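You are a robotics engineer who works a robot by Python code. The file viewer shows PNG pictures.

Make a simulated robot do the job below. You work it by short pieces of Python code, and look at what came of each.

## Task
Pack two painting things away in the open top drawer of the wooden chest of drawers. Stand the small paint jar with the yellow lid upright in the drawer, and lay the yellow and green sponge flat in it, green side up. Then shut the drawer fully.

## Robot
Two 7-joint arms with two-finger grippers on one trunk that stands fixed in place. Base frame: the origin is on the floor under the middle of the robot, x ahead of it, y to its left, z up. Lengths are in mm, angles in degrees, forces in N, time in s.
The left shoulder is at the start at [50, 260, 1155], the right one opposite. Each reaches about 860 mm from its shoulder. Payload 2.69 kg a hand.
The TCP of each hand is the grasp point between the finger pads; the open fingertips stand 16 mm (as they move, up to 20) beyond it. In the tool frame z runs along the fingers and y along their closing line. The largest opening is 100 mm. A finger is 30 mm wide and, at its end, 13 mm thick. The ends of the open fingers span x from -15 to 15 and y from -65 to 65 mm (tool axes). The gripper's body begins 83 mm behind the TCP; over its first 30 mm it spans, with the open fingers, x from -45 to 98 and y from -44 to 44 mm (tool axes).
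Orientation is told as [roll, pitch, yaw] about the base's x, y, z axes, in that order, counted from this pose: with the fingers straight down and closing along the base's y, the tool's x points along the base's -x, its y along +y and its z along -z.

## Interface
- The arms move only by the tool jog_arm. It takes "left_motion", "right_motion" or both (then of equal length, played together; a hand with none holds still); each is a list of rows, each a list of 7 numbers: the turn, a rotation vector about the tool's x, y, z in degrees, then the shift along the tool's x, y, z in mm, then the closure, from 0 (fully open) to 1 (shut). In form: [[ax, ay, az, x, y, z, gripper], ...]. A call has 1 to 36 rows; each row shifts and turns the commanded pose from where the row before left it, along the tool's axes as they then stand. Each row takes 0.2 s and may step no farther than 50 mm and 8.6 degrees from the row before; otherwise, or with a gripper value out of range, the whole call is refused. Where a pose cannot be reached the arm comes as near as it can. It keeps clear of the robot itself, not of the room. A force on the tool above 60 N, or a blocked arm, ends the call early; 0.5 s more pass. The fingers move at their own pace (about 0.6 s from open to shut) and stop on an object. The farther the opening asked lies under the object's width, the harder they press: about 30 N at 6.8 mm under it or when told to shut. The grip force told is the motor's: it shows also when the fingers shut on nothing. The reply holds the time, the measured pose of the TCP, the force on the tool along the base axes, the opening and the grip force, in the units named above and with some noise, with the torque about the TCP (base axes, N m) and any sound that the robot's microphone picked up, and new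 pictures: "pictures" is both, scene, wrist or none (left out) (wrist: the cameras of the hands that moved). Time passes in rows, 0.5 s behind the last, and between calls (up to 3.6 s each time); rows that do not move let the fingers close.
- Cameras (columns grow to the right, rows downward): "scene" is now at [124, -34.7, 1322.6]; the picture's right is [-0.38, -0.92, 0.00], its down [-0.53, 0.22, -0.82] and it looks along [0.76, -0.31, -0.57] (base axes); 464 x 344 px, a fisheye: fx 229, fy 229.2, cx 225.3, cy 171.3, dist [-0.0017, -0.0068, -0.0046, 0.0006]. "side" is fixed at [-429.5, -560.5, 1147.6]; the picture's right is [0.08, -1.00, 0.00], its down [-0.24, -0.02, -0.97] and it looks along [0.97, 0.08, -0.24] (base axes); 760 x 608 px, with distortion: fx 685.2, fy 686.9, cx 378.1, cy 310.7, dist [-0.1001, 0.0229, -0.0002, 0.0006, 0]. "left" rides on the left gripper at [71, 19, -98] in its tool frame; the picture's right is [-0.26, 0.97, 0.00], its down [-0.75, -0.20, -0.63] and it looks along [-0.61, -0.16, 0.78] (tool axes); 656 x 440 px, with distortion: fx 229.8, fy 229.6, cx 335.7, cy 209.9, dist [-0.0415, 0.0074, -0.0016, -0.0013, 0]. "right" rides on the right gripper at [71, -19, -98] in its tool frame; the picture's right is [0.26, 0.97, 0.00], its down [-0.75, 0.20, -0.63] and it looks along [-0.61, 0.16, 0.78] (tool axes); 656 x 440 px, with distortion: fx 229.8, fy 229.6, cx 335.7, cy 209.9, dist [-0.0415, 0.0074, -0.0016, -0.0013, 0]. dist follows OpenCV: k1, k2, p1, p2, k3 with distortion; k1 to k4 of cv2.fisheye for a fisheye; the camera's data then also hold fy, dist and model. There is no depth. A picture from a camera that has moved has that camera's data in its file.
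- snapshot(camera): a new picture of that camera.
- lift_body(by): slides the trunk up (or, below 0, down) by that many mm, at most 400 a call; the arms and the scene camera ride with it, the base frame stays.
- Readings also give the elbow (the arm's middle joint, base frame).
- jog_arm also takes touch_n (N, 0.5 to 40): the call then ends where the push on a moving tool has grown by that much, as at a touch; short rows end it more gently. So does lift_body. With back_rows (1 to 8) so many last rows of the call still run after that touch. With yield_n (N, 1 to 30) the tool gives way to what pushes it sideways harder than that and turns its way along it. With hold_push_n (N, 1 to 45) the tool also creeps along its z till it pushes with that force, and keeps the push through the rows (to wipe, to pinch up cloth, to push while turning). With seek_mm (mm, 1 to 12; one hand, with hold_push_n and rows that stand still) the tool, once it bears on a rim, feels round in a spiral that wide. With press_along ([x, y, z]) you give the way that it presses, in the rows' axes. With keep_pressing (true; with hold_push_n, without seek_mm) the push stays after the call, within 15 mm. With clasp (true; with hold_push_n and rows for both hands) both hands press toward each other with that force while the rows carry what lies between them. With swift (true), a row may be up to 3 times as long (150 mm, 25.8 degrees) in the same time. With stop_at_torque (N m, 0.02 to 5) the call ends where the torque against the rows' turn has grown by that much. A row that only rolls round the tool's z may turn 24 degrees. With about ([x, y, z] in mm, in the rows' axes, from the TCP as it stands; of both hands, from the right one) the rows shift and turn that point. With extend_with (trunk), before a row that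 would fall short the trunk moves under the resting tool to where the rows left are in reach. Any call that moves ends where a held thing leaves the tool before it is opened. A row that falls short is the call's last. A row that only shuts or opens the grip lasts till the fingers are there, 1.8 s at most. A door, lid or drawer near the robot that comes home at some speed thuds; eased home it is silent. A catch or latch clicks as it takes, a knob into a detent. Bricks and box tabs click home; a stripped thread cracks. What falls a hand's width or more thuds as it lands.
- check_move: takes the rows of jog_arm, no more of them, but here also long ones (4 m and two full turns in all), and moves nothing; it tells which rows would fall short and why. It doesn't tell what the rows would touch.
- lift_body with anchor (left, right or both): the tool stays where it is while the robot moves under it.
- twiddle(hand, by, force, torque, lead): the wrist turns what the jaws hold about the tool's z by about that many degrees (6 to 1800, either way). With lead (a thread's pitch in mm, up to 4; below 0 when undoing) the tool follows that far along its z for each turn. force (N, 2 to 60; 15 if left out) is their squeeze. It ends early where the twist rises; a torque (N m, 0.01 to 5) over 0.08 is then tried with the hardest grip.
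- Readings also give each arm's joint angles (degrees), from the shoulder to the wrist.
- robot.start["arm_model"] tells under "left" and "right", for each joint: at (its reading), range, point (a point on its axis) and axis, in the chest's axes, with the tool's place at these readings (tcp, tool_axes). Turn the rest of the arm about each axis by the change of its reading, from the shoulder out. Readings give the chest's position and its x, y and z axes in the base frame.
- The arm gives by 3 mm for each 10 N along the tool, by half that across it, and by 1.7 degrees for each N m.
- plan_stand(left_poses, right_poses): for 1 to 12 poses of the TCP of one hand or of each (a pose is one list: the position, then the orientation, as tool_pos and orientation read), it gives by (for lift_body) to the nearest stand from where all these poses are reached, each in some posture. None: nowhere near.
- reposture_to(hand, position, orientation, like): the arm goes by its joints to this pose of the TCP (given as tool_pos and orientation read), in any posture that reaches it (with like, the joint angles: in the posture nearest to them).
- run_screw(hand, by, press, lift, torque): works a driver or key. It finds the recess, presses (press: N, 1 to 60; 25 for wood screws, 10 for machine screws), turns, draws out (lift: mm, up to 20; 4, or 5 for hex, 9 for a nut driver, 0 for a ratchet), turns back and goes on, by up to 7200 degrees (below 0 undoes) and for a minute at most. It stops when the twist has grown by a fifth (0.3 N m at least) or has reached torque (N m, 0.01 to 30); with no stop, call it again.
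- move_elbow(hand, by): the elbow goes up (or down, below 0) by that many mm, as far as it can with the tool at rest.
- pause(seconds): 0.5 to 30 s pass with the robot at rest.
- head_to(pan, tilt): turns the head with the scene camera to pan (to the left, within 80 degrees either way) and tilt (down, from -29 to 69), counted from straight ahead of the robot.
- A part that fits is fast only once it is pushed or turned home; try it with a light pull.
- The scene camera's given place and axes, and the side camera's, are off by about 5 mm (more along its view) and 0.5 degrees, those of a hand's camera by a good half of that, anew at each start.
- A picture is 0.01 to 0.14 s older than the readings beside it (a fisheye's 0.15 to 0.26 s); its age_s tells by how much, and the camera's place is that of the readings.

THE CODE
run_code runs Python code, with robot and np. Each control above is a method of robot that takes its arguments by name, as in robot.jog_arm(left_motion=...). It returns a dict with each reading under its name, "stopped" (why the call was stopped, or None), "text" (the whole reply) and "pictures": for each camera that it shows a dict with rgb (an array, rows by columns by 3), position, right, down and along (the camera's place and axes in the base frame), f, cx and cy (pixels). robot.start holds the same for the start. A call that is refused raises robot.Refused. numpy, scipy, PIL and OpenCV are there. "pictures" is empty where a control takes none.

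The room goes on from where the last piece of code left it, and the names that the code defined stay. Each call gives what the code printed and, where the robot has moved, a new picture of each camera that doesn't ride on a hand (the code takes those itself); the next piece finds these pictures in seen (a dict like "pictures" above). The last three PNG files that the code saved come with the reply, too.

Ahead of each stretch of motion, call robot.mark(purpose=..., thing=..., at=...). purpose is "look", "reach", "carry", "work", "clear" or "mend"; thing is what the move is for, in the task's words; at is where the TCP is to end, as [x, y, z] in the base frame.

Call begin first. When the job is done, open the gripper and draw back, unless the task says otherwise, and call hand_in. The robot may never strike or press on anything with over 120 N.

Request:
begin()

```text
The code runs in /workdir/runs/start0.
time: 0.0
left_tool_pos: [376.1, -41.6, 1161.1]
left_orientation: [-0.1, -0.1, 0.0]
left_contact_force: [0.1, -0.9, -0.3]
left_moment: [0.0, 0.0, 0.02]
left_width: 100.0
left_grip_force: 0.0
left_joint angles: [139.6, 3.3, -108.9, 89.4, -39.5, 80.7, -107.0]
left_elbow: [271.3, 259.8, 1401.7]
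right_tool_pos: [251.9, -366.0, 1193.4]
right_orientation: [0.0, 0.1, 0.0]
right_contact_force: [0.7, 0.0, -1.1]
right_moment: [0.02, -0.03, 0.02]
right_width: 99.9
right_grip_force: 0.0
right_joint angles: [20.8, 114.7, 19.4, 125.3, -45.3, 106.1, -138.4]
right_elbow: [16.4, -557.9, 1295.7]
trunk travel left (down, up): [-213.0, 110.0]
chest position: [0.3, 0.2, 1154.6]
chest axes: [[1.0, -0.0004, 0.0], [0.0004, 1.0, 0.0], [0.0, 0.0, 1.0]]
head pan, tilt: [-22.4, 35.0]
at 0 s; pictures: scene, side
```

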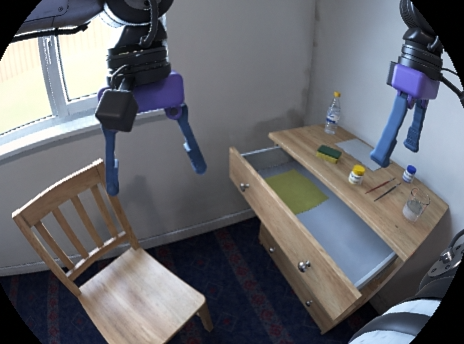

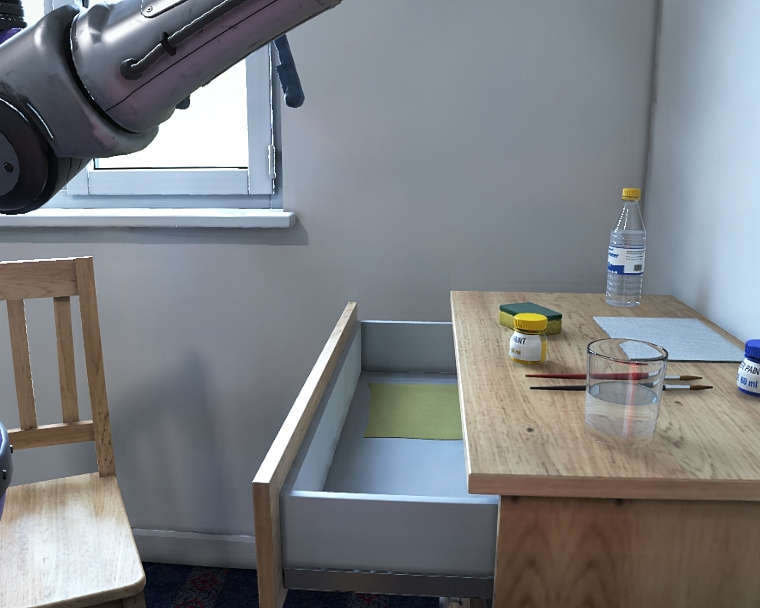

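```python
import cv2, json
from PIL import Image
print(robot.start.keys())
print(robot.start['arm_model'])
P={}
for c in ['scene','side','left','right']:
    r=robot.snapshot(camera=c)
    P[c]=r['pictures'][c]
    print(c,{k:v for k,v in P[c].items() if k!='rgb'})
def save(p,name,scale=2,box=None):
    im=Image.fromarray(np.asarray(p['rgb']).astype(np.uint8))
    if box: im=im.crop(box)
    im=im.resize((int(im.width*scale),int(im.height*scale)),Image.LANCZOS); im.save(name)
save(P['scene'],'scene.png',5,(210,70,464,344))
save(P['right'],'right.png',2)
save(P['left'],'left.png',2)
```

```text
dict_keys(['stopped', 'text', 'time', 'left_tool_pos', 'left_orientation', 'left_contact_force', 'left_moment', 'left_width', 'left_grip_force', 'left_joint angles', 'left_elbow', 'right_tool_pos', 'right_orientation', 'right_contact_force', 'right_moment', 'right_width', 'right_grip_force', 'right_joint angles', 'right_elbow', 'trunk travel left (down, up)', 'chest position', 'chest axes', 'head pan, tilt', 'pictures', 'arm_model'])
{'left': {'at': [139.58, 3.33, -108.88, 89.37, -39.55, 80.73, -106.96], 'range': [[-66.0, 170.0], [-23.0, 147.0], [-147.0, 147.0], [2.0, 144.0], [-164.0, 164.0], [-115.0, 115.0], [-172.0, 172.0]], 'point': [[50.0, 191.4, 0.0], [50.0, 260.0, 0.0], [114.1, 265.7, 75.2], [269.2, 260.3, 247.5], [311.7, 165.0, 246.3], [374.6, -40.4, 211.6], [374.7, -40.5, 156.6]], 'axis': [[0.0, -1.0, 0.0], [-0.7613, 0.0, 0.6484], [-0.6473, -0.058, -0.76], [0.7082, 0.323, -0.6278], [-0.289, 0.9439, 0.1597], [0.9562, 0.2926, 0.0009], [-0.0013, 0.0011, 1.0]], 'slides': [False, False, False, False, False, False, False], 'tcp': [374.9, -40.7, 6.6], 'tool_axes': [[-1.0, -0.0009, -0.0013], [-0.0009, 1.0, -0.0011], [0.0013, -0.0011, -1.0]]}, 'right': {'at': [20.79, 114.73, 19.37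, 125.25, -45.35, 106.12, -138.4], 'range': [[-66.0, 170.0], [-23.0, 147.0], [-147.0, 147.0], [2.0, 144.0], [-164.0, 164.0], [-115.0, 115.0], [-172.0, 172.0]], 'point': [[50.0, -191.4, 0.0], [50.0, -260.0, 0.0], [35.3, -349.9, 38.7], [16.5, -557.0, 141.4], [96.6, -504.9, 183.3], [253.0, -366.2, 243.7], [253.0, -366.2, 188.7]], 'axis': [[0.0, -1.0, 0.0], [-0.9349, 0.0, -0.3549], [-0.1485, -0.9083, 0.3911], [-0.6141, 0.3947, 0.6834], [0.7187, 0.6375, 0.2777], [-0.6636, 0.7481, 0.0], [0.0, 0.0, -1.0]], 'slides': [False, False, False, False, False, False, False], 'tcp': [253.0, -366.2, 38.7], 'tool_axes': [[-1.0, 0.0003, 0.0], [0.0003, 1.0, 0.0], [0.0, 0.0, -1.0]]}}
scene {'position': array([ 124. ,  -34.7, 1322.6]), 'right': array([-0.3816, -0.9243,  0.    ]), 'down': array([-0.5304,  0.219 , -0.819 ]), 'along': array([ 0.757 , -0.3125, -0.5738]), 'f': 229.0, 'cx': 225.3, 'cy': 171.3, 'fy': 229.2, 'dist': array([-0.0017, -0.0068, -0.0046,  0.0006]), 'model': 'fisheye', 'age_s': 0.226}
side {'position': array([-429.5, -560.5, 1147.6]), 'right': array([ 0.0809, -0.9967,  0.    ]), 'down': array([-0.2421, -0.0197, -0.9701]), 'along': array([ 0.9669,  0.0785, -0.2428]), 'f': 685.2, 'cx': 378.1, 'cy': 310.7, 'fy': 686.9, 'dist': array([-0.1001,  0.0229, -0.0002,  0.0006,  0.    ]), 'model': 'radial', 'age_s': 0.044}
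left {'position': array([ 303.9,  -21.4, 1260.2]), 'right': array([ 2.573e-01,  9.663e-01, -4.000e-04]), 'down': array([ 0.7498, -0.1994,  0.6309]), 'along': array([ 0.6096, -0.1626, -0.7759]), 'f': 229.8, 'cx': 335.7, 'cy': 209.9, 'fy': 229.6, 'dist': array([-0.0415,  0.0074, -0.0016, -0.0013,  0.    ]), 'model': 'radial', 'age_s': 0.032}
right {'position': array([ 181.5, -385.1, 1292.3]), 'right': array([-0.2578,  0.9662,  0.0014]), 'down': array([0.7513, 0.1995, 0.6291]), 'along': array([ 0.6076,  0.1633, -0.7773]), 'f': 229.8, 'cx': 335.7, 'cy': 209.9, 'fy': 229.6, 'dist': array([-0.0415,  0.0074, -0.0016, -0.0013,  0.    ]), 'model': 'radial', 'age_s': 0.043}
at 0 s; pictures: scene.png, right.png, left.png
```

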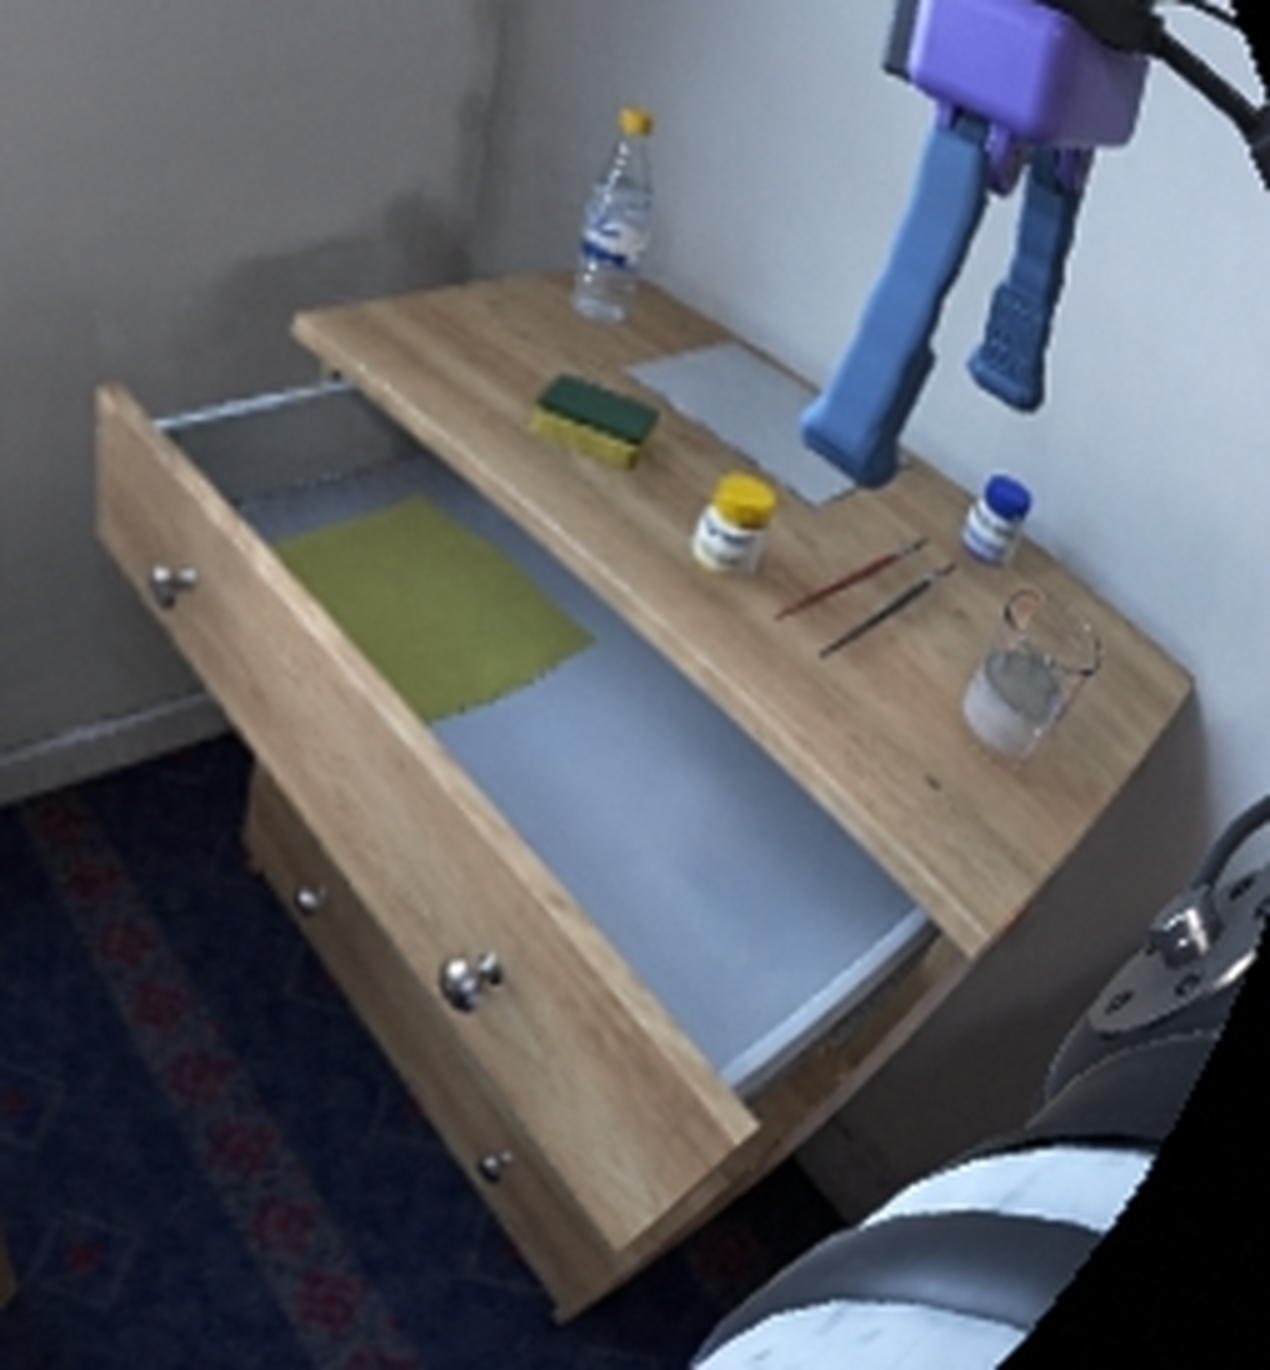

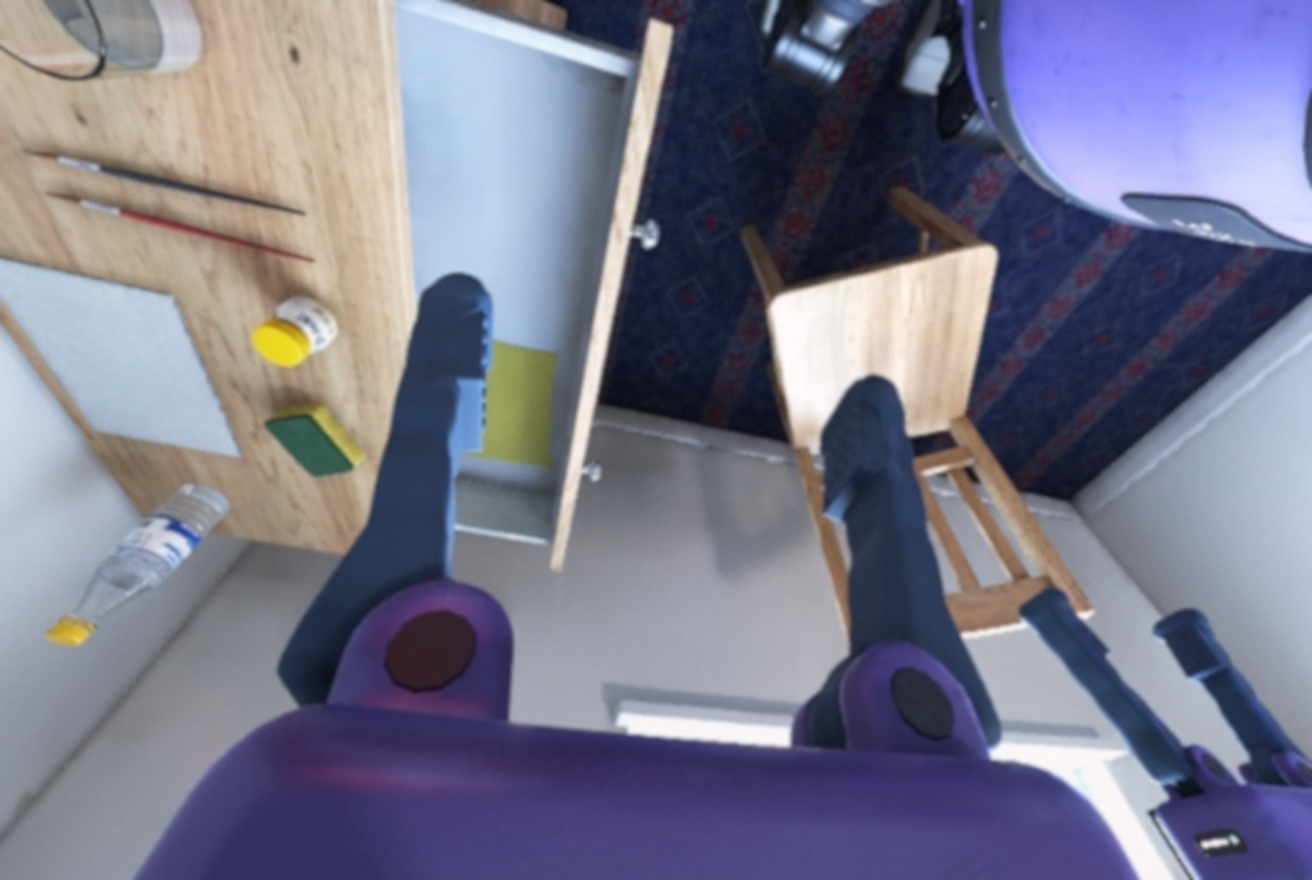

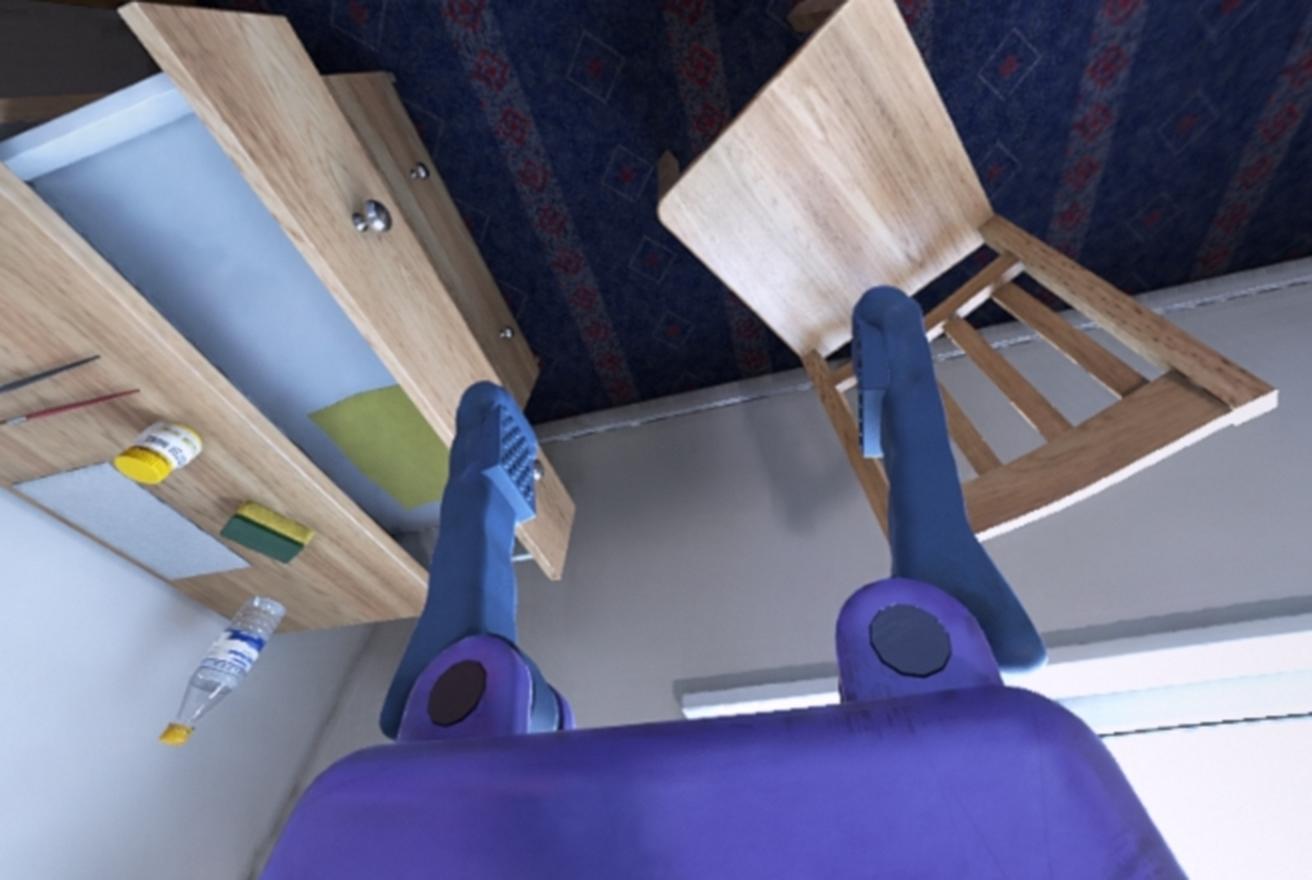

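```python
from PIL import ImageDraw
from scipy.spatial.transform import Rotation as Rot
def Kof(p): return np.array([[p['f'],0,p['cx']],[0,p.get('fy',p['f']),p['cy']],[0,0,1.]])
def Rof(p): return np.array([p['right'],p['down'],p['along']],float)
def ray(p,uv):
    uv=np.array(uv,float).reshape(1,1,2)
    if p.get('model')=='fisheye': n=cv2.fisheye.undistortPoints(uv,Kof(p),np.array(p['dist'],float))
    else: n=cv2.undistortPointsIter(uv,Kof(p),np.array(p['dist'],float),None,None,(3,100,1e-9))
    d=Rof(p).T@np.array([n[0,0,0],n[0,0,1],1.]); return np.array(p['position'],float),d/np.linalg.norm(d)
def proj(p,X):
    X=np.atleast_2d(np.array(X,float)); c=(X-p['position'])@Rof(p).T
    if p.get('model')=='fisheye': uv,_=cv2.fisheye.projectPoints(c.reshape(-1,1,3),np.zeros(3),np.zeros(3),Kof(p),np.array(p['dist'],float))
    else: uv,_=cv2.projectPoints(c.reshape(-1,1,3),np.zeros(3),np.zeros(3),Kof(p),np.array(p['dist'],float))
    return uv.reshape(-1,2)
def tri(obs):
    A=np.zeros((3,3));b=np.zeros(3)
    for p,uv in obs:
        o,d=ray(p,uv);M=np.eye(3)-np.outer(d,d);A+=M;b+=M@o
    X=np.linalg.solve(A,b)
    return X.round(1),[ (proj(p,X)[0]-uv).round(1).tolist() for p,uv in obs]
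def onz(p,uv,z):
    o,d=ray(p,uv); return (o+d*(z-o[2])/d[2]).round(1)
def zoom(p,name,box,scale,pts=None,step=10,lines=None):
    im=Image.fromarray(np.asarray(p['rgb']).astype(np.uint8)).crop(box)
    im=im.resize((int(im.width*scale),int(im.height*scale)),Image.BICUBIC); d=ImageDraw.Draw(im)
    f=lambda u,v:((u-box[0]+.5)*scale,(v-box[1]+.5)*scale)
    for u in range((box[0]//step+1)*step,box[2],step):
        x,_=f(u,0); d.line([(x,0),(x,8)],fill='red'); d.text((x+2,8),str(u),fill='red')
    for v in range((box[1]//step+1)*step,box[3],step):
        _,y=f(0,v); d.line([(0,y),(8,y)],fill='red'); d.text((10,y-5),str(v),fill='red')
    if pts is not None:
        for u,v in proj(p,pts):
            x,y=f(u,v); d.ellipse([x-2,y-2,x+2,y+2],fill='red')
    if lines is not None:
        for L in lines:
            d.line([f(u,v) for u,v in proj(p,L)],fill='red')
    im.save(name)
zoom(P['side'],'a.png',(440,270,680,400),6)
zoom(P['right'],'b.png',(100,130,220,260),9)
zoom(P['left'],'c.png',(40,190,180,300),9)
```

```text
at 0 s; pictures: a.png, b.png, c.png
```

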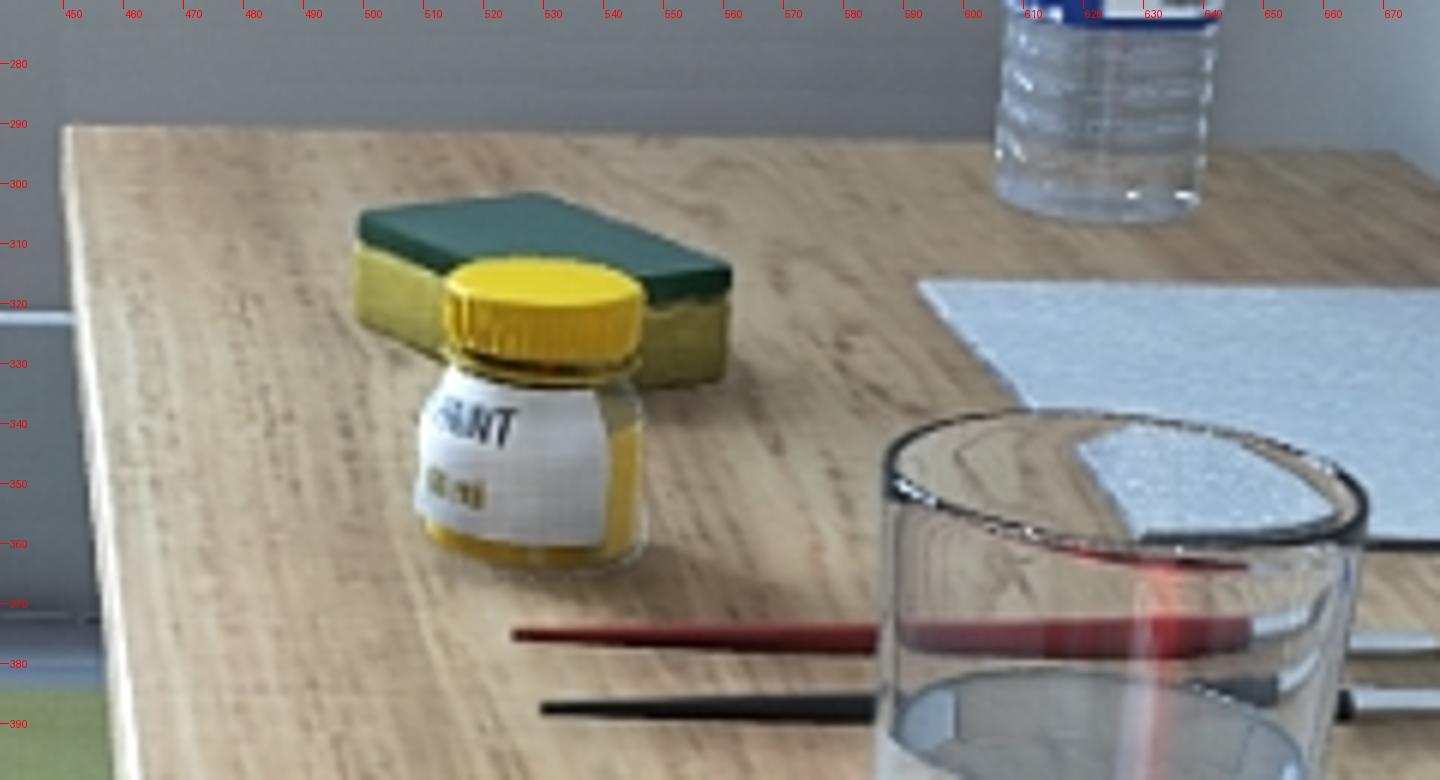

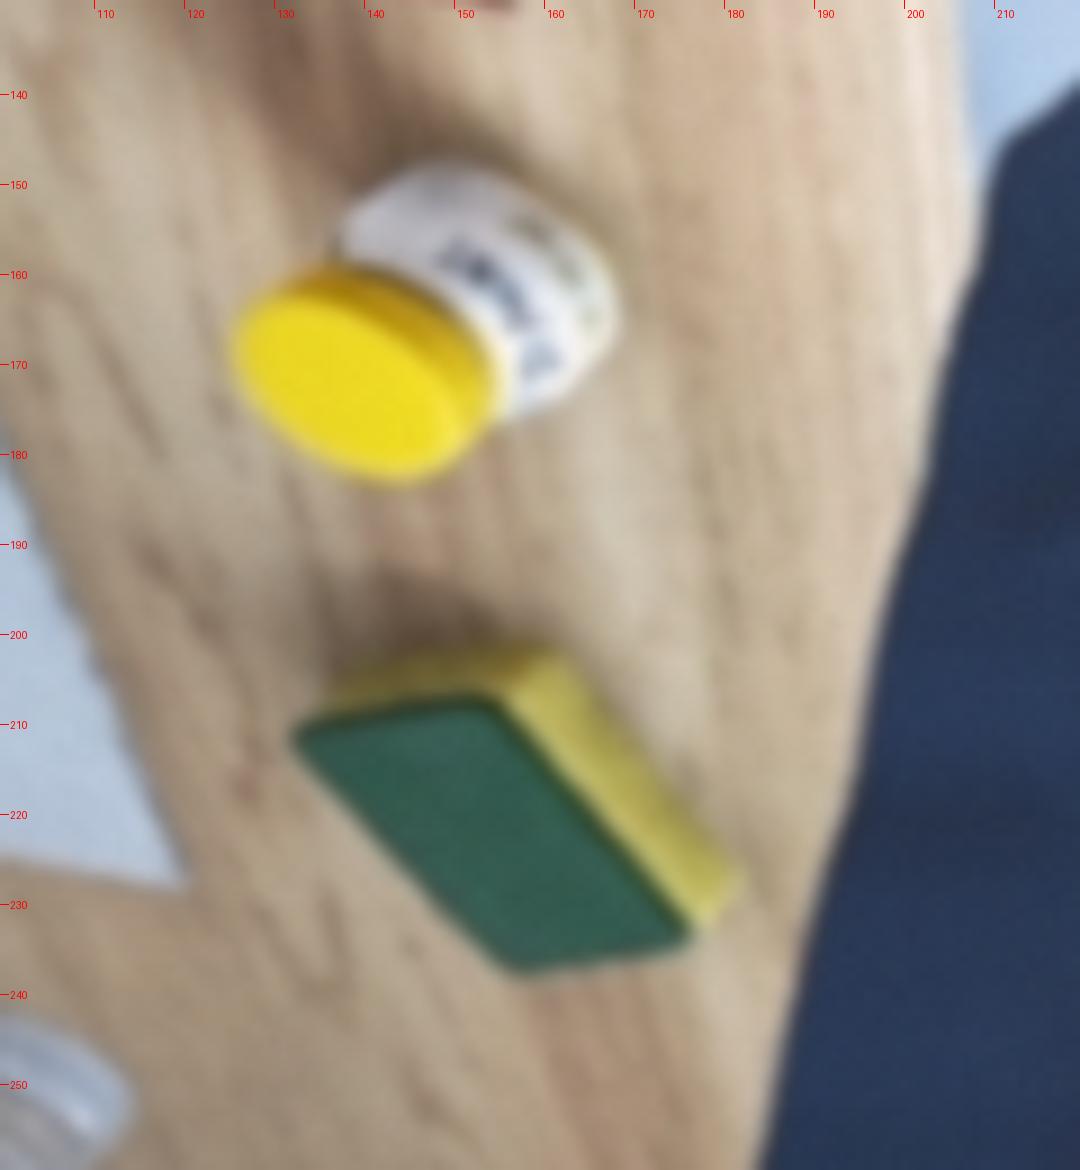

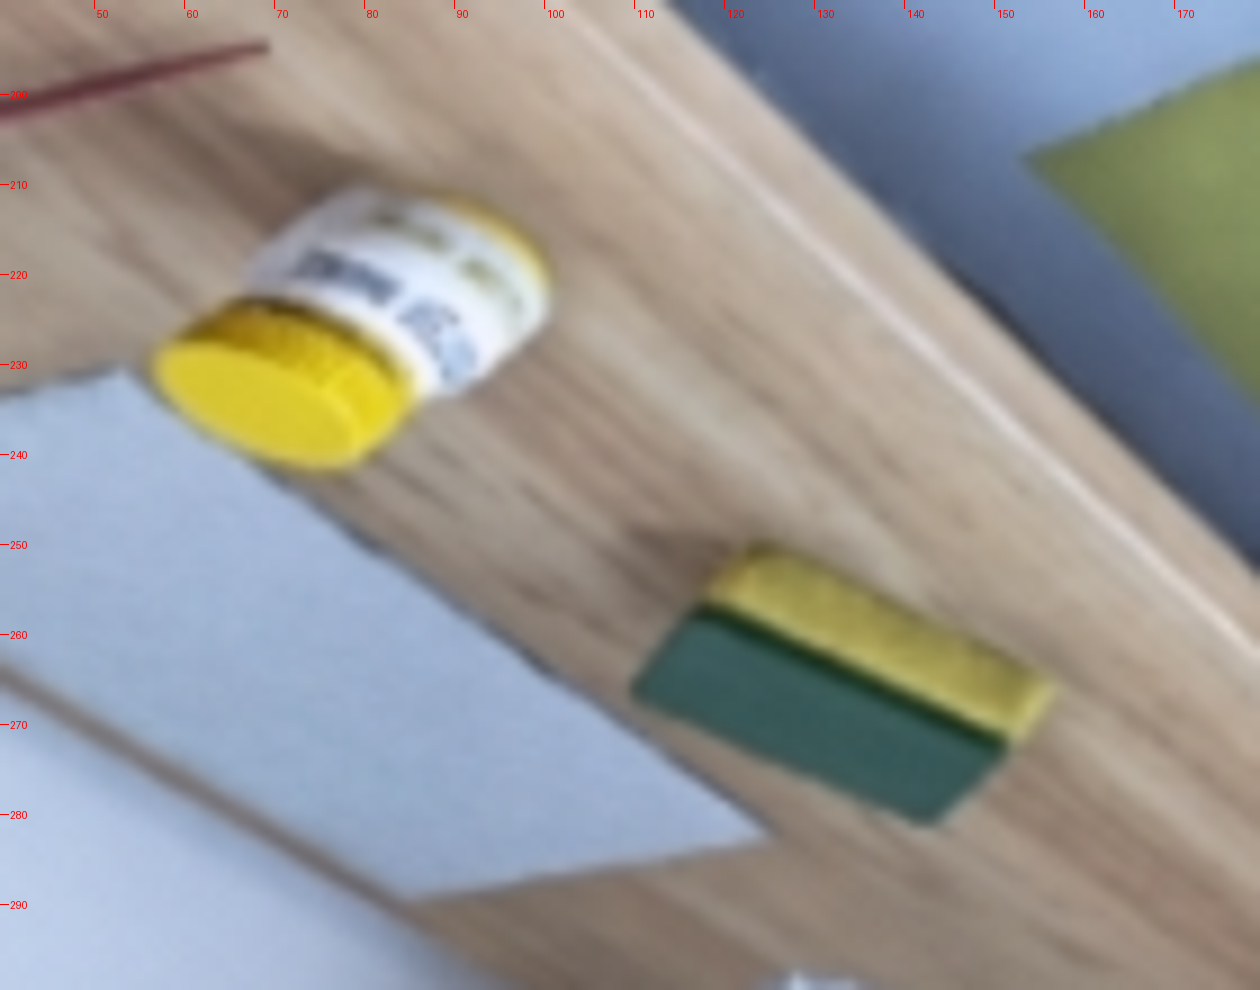

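```python
S,SC,L,R=P['side'],P['scene'],P['left'],P['right']
sc=lambda x,y:(210+x/5-.5,70+y/5-.5)
print('lid',tri([(S,(530,316.5)),(R,(138,172.5)),(L,(68,234.5)),(SC,sc(747,492))]))
print('lid',tri([(S,(530,316.5)),(R,(138,172.5)),(L,(68,234.5))]))
print('sp far-front',tri([(S,(499,304.8)),(R,(176,234.5)),(L,(151,273.7))]))
print('sp far-back',tri([(S,(529,301.5)),(R,(157,238.5)),(L,(143,281.7))]))
print('sp near-back',tri([(S,(561.5,313.7)),(R,(131.5,211.5)),(L,(109,266.5))]))
print('sp near-front',tri([(R,(153,208)),(L,(116.5,258))]))
print('sp bottom far-front',tri([(S,(498.5,322.5)),(R,(182.5,227)),(L,(157,265.5))]))
print('paper far',tri([(S,(592,316.3)),(R,(120.5,228.3)),(L,(125.5,282.3))]))
print('red tip',tri([(S,(524.7,375.3)),(R,(157,130)),(L,(69.5,194.7))]))
zoom(S,'a.png',(230,280,530,608),4,step=20)
zoom(R,'b.png',(170,0,370,300),4.5,step=20)
zoom(L,'c.png',(0,0,310,330),4,step=20)
```

```text
lid (array([ 491.2, -696.5,  914.2]), [[1.1, -1.3], [-0.5, 2.2], [-2.5, 0.2], [-0.9, 1.9]])
lid (array([ 491.4, -695.9,  911.4]), [[0.6, 0.6], [0.8, 1.6], [-1.1, -0.7]])
sp far-front (array([ 694.2, -673.7,  878.7]), [[0.9, 0.5], [1.0, 1.2], [-0.7, -0.5]])
sp far-back (array([ 721.5, -726.5,  879.7]), [[0.5, 0.1], [0.5, 0.7], [-0.3, -0.4]])
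sp near-back (array([ 637.2, -766.6,  879.9]), [[0.4, 0.5], [0.6, 0.9], [-0.6, -0.3]])
sp near-front (array([ 615.8, -717.9,  875.2]), [[-0.3, 0.6], [0.1, -0.6]])
sp bottom far-front (array([ 695.2, -673.7,  848.5]), [[0.5, 0.2], [0.4, 0.9], [-0.3, -0.6]])
paper far (array([ 742.2, -840.6,  851.2]), [[0.7, -0.2], [0.8, 0.6], [-0.3, -0.4]])
red tip (array([ 426.7, -683.9,  848.7]), [[0.5, 0.7], [0.7, 1.8], [-1.2, -0.9]])
at 0 s; pictures: a.png, b.png, c.png
```

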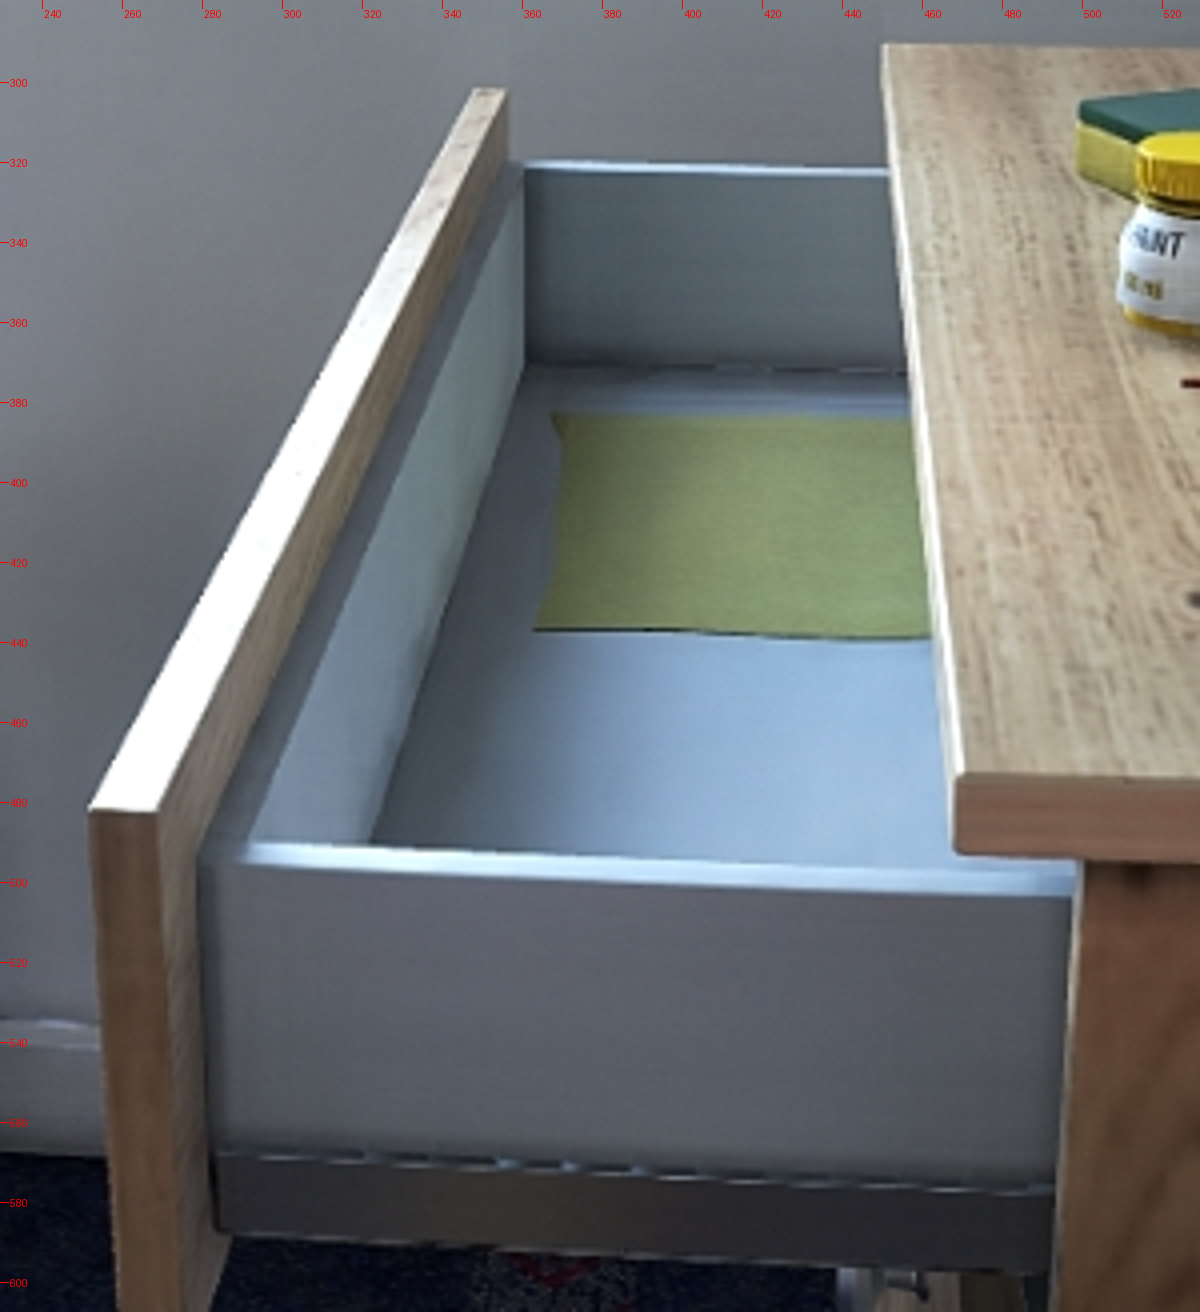

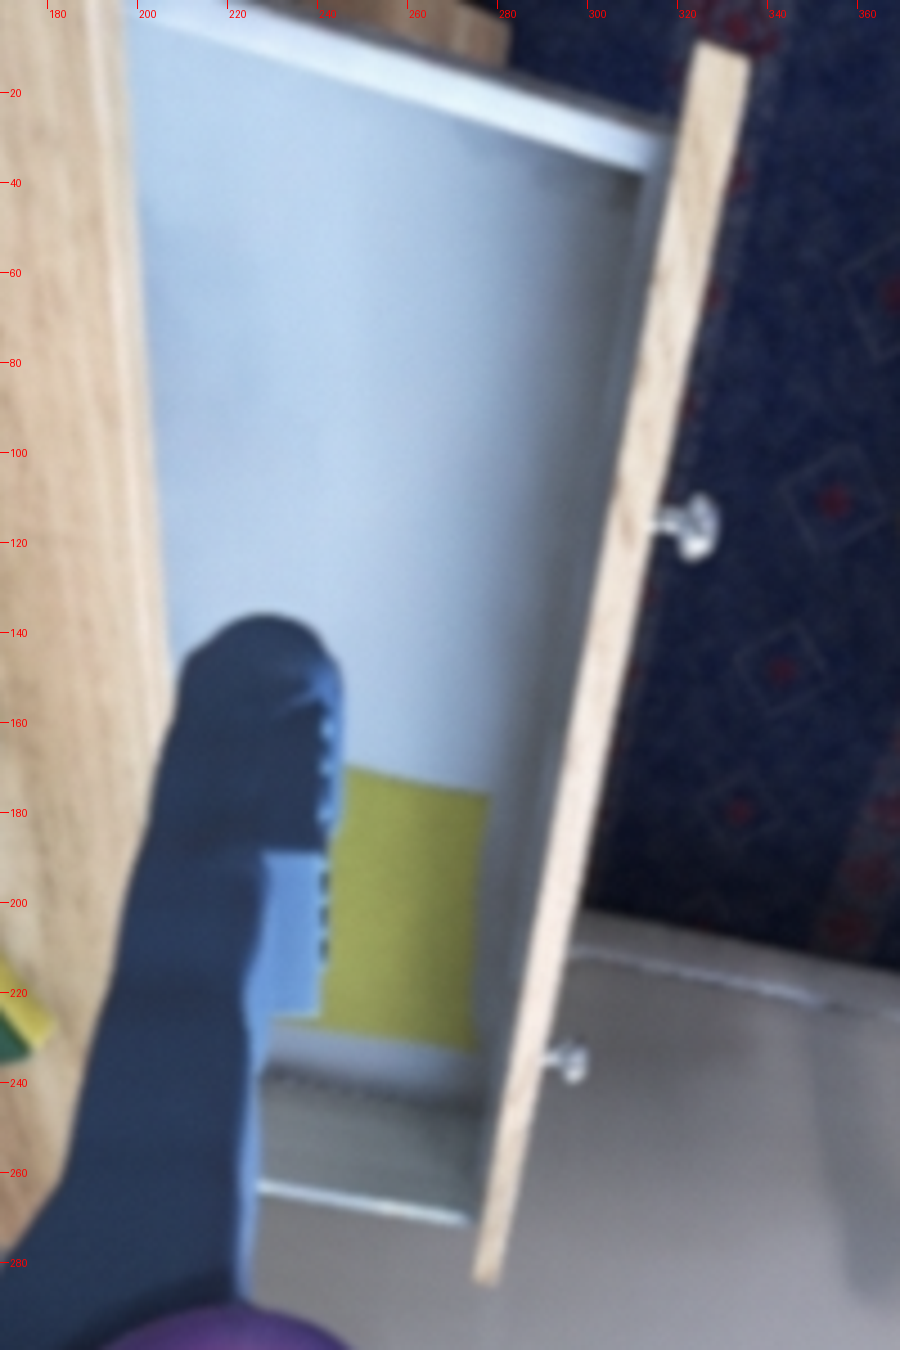

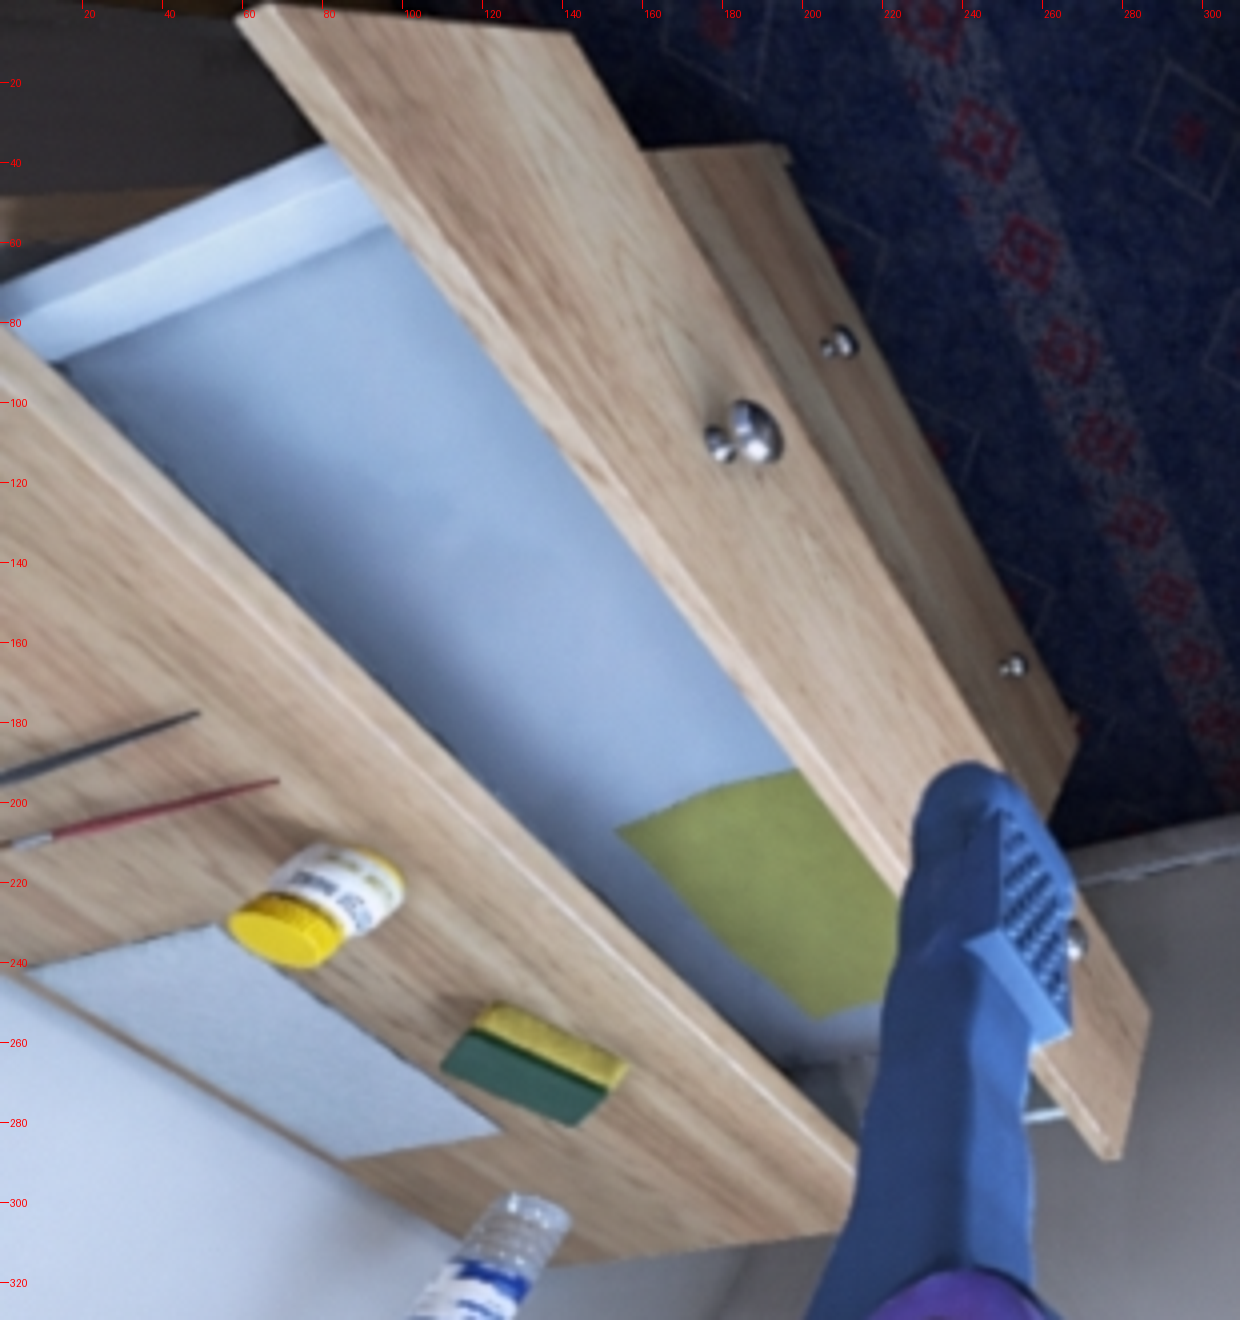

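```python
sa=lambda x,y:(230+x/4-.5,280+y/4-.5)
rb=lambda x,y:(170+x/4.5-.5,y/4.5-.5)
lc=lambda x,y:(x/4-.5,y/4-.5)
print('front near outer top',tri([(S,sa(89,808)),(R,rb(752,60)),(L,lc(272,3)),(SC,sc(737,1143))]))
print('front near inner top',tri([(S,sa(157,811)),(R,rb(697,40)),(L,lc(236,18)),(SC,sc(758,1125))]))
print('front far outer top',tri([(S,sa(474,89)),(R,rb(498,1286)),(L,lc(1122,1159))]))
print('front far inner top',tri([(S,sa(507,89)),(R,rb(473,1283)),(L,lc(1104,1161))]))
print('front near outer bottom',tri([(L,lc(572,33)),(SC,sc(620,1252))]))
print('cloth near front',tri([(S,sa(534,630)),(R,rb(492,793))]))
print('cloth far front',tri([(S,sa(552,412)),(R,rb(478,1053))]))
print('cloth near back',tri([(L,lc(614,830)),(SC,sc(598,638))]))
print('cloth far back',tri([(L,lc(818,1020)),(SC,sc(420,493))]))
print('knob near',tri([(R,rb(700,527)),(L,lc(756,432)),(SC,sc(460,982))]))
print('knob far',tri([(R,rb(574,1062)),(SC,sc(164,585))]))
print('box near inner top front',tri([(S,sa(250,842)),(R,rb(645,172))]))
print('box far inner top front',tri([(S,sa(524,168)),(R,rb(470,1216))]))
print('top near front',tri([(S,sa(958,773)),(SC,sc(985,940))]), onz(S,sa(958,773),849))
print('top far front',tri([(S,sa(884,44)),(SC,sc(297,315))]), onz(S,sa(884,44),849))
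for uv in [rb(115,100),rb(150,600)]: print(onz(R,uv,849))
for uv in [lc(20,400),lc(800,1125)]: print(onz(L,uv,849))
print('glass',tri([(S,(627,349)),(SC,sc(1052,632))]))
print('bottle cap',tri([(S,(631,193)),(SC,sc(636,121)),(R,(35,315)),(L,(88,367))]))
print('blue',tri([(S,(757,343)),(SC,sc(1010,490))]))
```

```text
front near outer top (array([ 164.8, -389.5,  824.7]), [[1.8, -1.4], [-1.5, 1.4], [-5.2, -4.0], [-2.1, 1.2]])
front near inner top (array([ 164.7, -407.4,  824.3]), [[2.6, -0.9], [-0.4, 2.1], [-5.3, -3.4], [-1.7, 1.2]])
front far outer top (array([ 938.5, -388.6,  822.9]), [[0.7, -0.5], [0.3, -0.0], [0.1, -0.2]])
front far inner top (array([ 939.3, -406.7,  822.6]), [[1.2, -0.3], [0.9, -0.1], [-0.1, 0.0]])
front near outer bottom (array([ 164.2, -408.2,  634.7]), [[-1.9, 1.1], [-1.0, 1.0]])
cloth near front (array([ 566.7, -456.9,  691.5]), [[0.8, -0.3], [0.5, -0.0]])
cloth far front (array([ 812.7, -441. ,  693.5]), [[1.0, -0.4], [0.6, -0.1]])
cloth near back (array([ 593.1, -718.8,  690.5]), [[-1.5, 1.6], [-0.6, 1.3]])
cloth far back (array([ 841.4, -696.9,  692.6]), [[-1.1, 1.6], [-0.5, 1.3]])
knob near (array([ 350.6, -366.6,  744.4]), [[-0.8, 1.3], [-2.2, -0.6], [-1.2, 1.1]])
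knob far (array([ 749.5, -367.2,  750.8]), [[-0.1, 1.1], [0.3, 0.9]])
box near inner top front (array([ 205.1, -419. ,  793.6]), [[0.4, -0.1], [0.2, 0.0]])
box far inner top front (array([ 891.5, -419.9,  793.8]), [[1.0, -0.5], [0.6, -0.1]])
top near front (array([ 151.3, -599.9,  852. ]), [[2.2, -3.0], [-0.5, 1.1]]) [ 151.  -597.9  849. ]
top far front (array([ 954.2, -600.8,  852.5]), [[1.6, -3.2], [-0.6, 1.4]]) [ 940.  -597.2  849. ]
[ 227.2 -593.3  849. ]
[ 406.4 -595.6  849. ]
[ 244.5 -596.5  849. ]
[ 795.9 -596.7  849. ]
glass (array([ 251.8, -762.5,  944.8]), [[1.7, -3.3], [-0.5, 1.0]])
bottle cap (array([ 856.5, -923.9, 1058.6]), [[1.4, -1.4], [-0.2, 2.3], [-0.1, 3.1], [-1.6, 1.3]])
blue (array([ 380.7, -959.6,  920. ]), [[2.7, -5.5], [-0.7, 1.6]])
at 0 s; pictures: none, as the robot has not moved
```

```python
from scipy.optimize import least_squares
OBS={
'lid':[('side',(530,316.5)),('right',(138,172.5)),('left',(68,234.5)),('scene',sc(747,492))],
'sp_ff':[('side',(499,304.8)),('right',(176,234.5)),('left',(151,273.7))],
'sp_fb':[('side',(529,301.5)),('right',(157,238.5)),('left',(143,281.7))],
'sp_nb':[('side',(561.5,313.7)),('right',(131.5,211.5)),('left',(109,266.5))],
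'sp_nf':[('right',(153,208)),('left',(116.5,258))],
'paper':[('side',(592,316.3)),('right',(120.5,228.3)),('left',(125.5,282.3)),('scene',sc(622,368))],
'red':[('side',(524.7,375.3)),('right',(157,130)),('left',(69.5,194.7)),('scene',sc(778,616))],
'black':[('side',(529.3,387.5)),('right',(152.3,106.2)),('left',lc(200,712)),('scene',sc(820,657))],
'fno':[('side',sa(89,808)),('right',rb(752,60)),('left',lc(272,3)),('scene',sc(737,1143))],
'fni':[('side',sa(157,811)),('right',rb(697,40)),('left',lc(236,18)),('scene',sc(758,1125))],
'ffo':[('side',sa(474,89)),('right',rb(498,1286)),('left',lc(1122,1159)),('scene',sc(98,388))],
'ffi':[('side',sa(507,89)),('right',rb(473,1283)),('left',lc(1104,1161))],
'cnf':[('side',sa(534,630)),('right',rb(492,793))],
'cff':[('side',sa(552,412)),('right',rb(478,1053))],
'cnb':[('left',lc(614,830)),('scene',sc(598,638))],
'cfb':[('left',lc(818,1020)),('scene',sc(420,493))],
'knob':[('right',rb(700,527)),('left',lc(756,432)),('scene',sc(460,982))],
'tnf':[('side',sa(958,773)),('scene',sc(985,940))],
'tff':[('side',sa(884,44)),('scene',sc(297,315))],
'cap':[('side',(631,193)),('scene',sc(636,121)),('right',(35,315)),('left',(88,367))],
}
cams=['side','scene','left','right']
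def adj(p,d):
    q=dict(p); Rm=Rof(p); q['position']=np.array(p['position'])+Rm.T@d[:3]
    Rn=Rot.from_rotvec(np.radians(d[3:6])).as_matrix()@Rm
    q['right'],q['down'],q['along']=Rn; return q
names=list(OBS)
X0=np.array([tri([(P[c],uv) for c,uv in OBS[n]])[0] for n in names])
sig={'side':[4,4,7,.4,.4,.4],'scene':[4,4,7,.4,.4,.4],'left':[2.5,2.5,3,.25,.25,.25],'right':[2.5,2.5,3,.25,.25,.25]}
def res(v):
    D=v[:24].reshape(4,6);X=v[24:].reshape(-1,3);Q={c:adj(P[c],D[i]) for i,c in enumerate(cams)}
    r=[D[i]/sig[c] for i,c in enumerate(cams)]
    for n,x in zip(names,X):
        for c,uv in OBS[n]: r.append((proj(Q[c],x)[0]-uv)/0.5)
    return np.concatenate(r)
o=least_squares(res,np.r_[np.zeros(24),X0.ravel()],loss='soft_l1')
DC={c:o.x[6*i:6*i+6] for i,c in enumerate(cams)}
print({c:d.round(2) for c,d in DC.items()},np.sqrt(np.mean(o.fun**2)))
for n,x in zip(names,o.x[24:].reshape(-1,3)): print(n,x.round(1))

R0=np.diag([-1.,1,-1])
def Rtool(ori): return Rot.from_euler('xyz',ori,degrees=True).as_matrix()@R0
def ori_of(Rm): return Rot.from_matrix(Rm@R0).as_euler('xyz',degrees=True)
def lean(az,t):  # fingers point toward azimuth az, t deg from vertical, camera on top
    return Rtool([0,t,az+180])
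print(lean(0,45).round(2))
for nm,pose in [('jar',[491,-696,880,0,0,-90]),('jar in',[400,-508,720,0,0,180]),('sp top',[667,-721,870,0,0,27]),('sp top2',[667,-721,870,0,0,207]),
   ('sp short 50',[660,-724,875,0,50,207]),('sp long 45',[667,-721,875,0,45,117]),('sp long 50',[667,-721,875,0,50,117]),('sp 0 55',[660,-724,875,0,55,180]),('sp in',[500,-508,717,0,45,180])]:
    print(nm,robot.plan_stand(right_poses=[pose])['text'])
```

```text
{'side': array([-0.09,  3.72,  0.5 , -0.13, -0.25,  0.09]), 'scene': array([-0.12,  0.08,  4.98,  0.47,  0.03, -0.42]), 'left': array([-0.38, -0.52, -4.92, -0.08, -0.03,  0.  ]), 'right': array([-0.29,  1.42,  0.9 , -0.09,  0.14,  0.2 ])} 0.4537586550785845
lid [ 491.1 -699.1  911.3]
sp_ff [ 695.2 -677.3  878.5]
sp_fb [ 722.9 -730.7  879.2]
sp_nb [ 638.  -770.6  879.7]
sp_nf [ 612.1 -715.5  879.9]
paper [ 744.2 -845.3  850.5]
red [ 425.9 -687.1  848.6]
black [ 379.3 -686.6  848.7]
fno [ 164.  -390.9  821.5]
fni [ 163.6 -408.4  821.6]
ffo [ 943.4 -392.2  820. ]
ffi [ 943.3 -410.   820.5]
cnf [ 570.8 -460.3  688.2]
cff [ 818.7 -444.6  690. ]
cnb [ 586.1 -710.3  691.7]
cfb [ 840.6 -698.4  684.7]
knob [ 350.  -367.3  739.9]
tnf [ 152.1 -600.8  846.2]
tff [ 954.  -603.7  845.9]
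cap [ 856.9 -927.3 1055.8]
[[ 0.71 -0.    0.71]
 [-0.   -1.   -0.  ]
 [ 0.71  0.   -0.71]]
jar by: None
jar in by: 0.0
sp top by: None
sp top2 by: None
sp short 50 by: None
sp long 45 by: None
sp long 50 by: None
sp 0 55 by: None
sp in by: 0.0
at 0 s; pictures: scene, side
```

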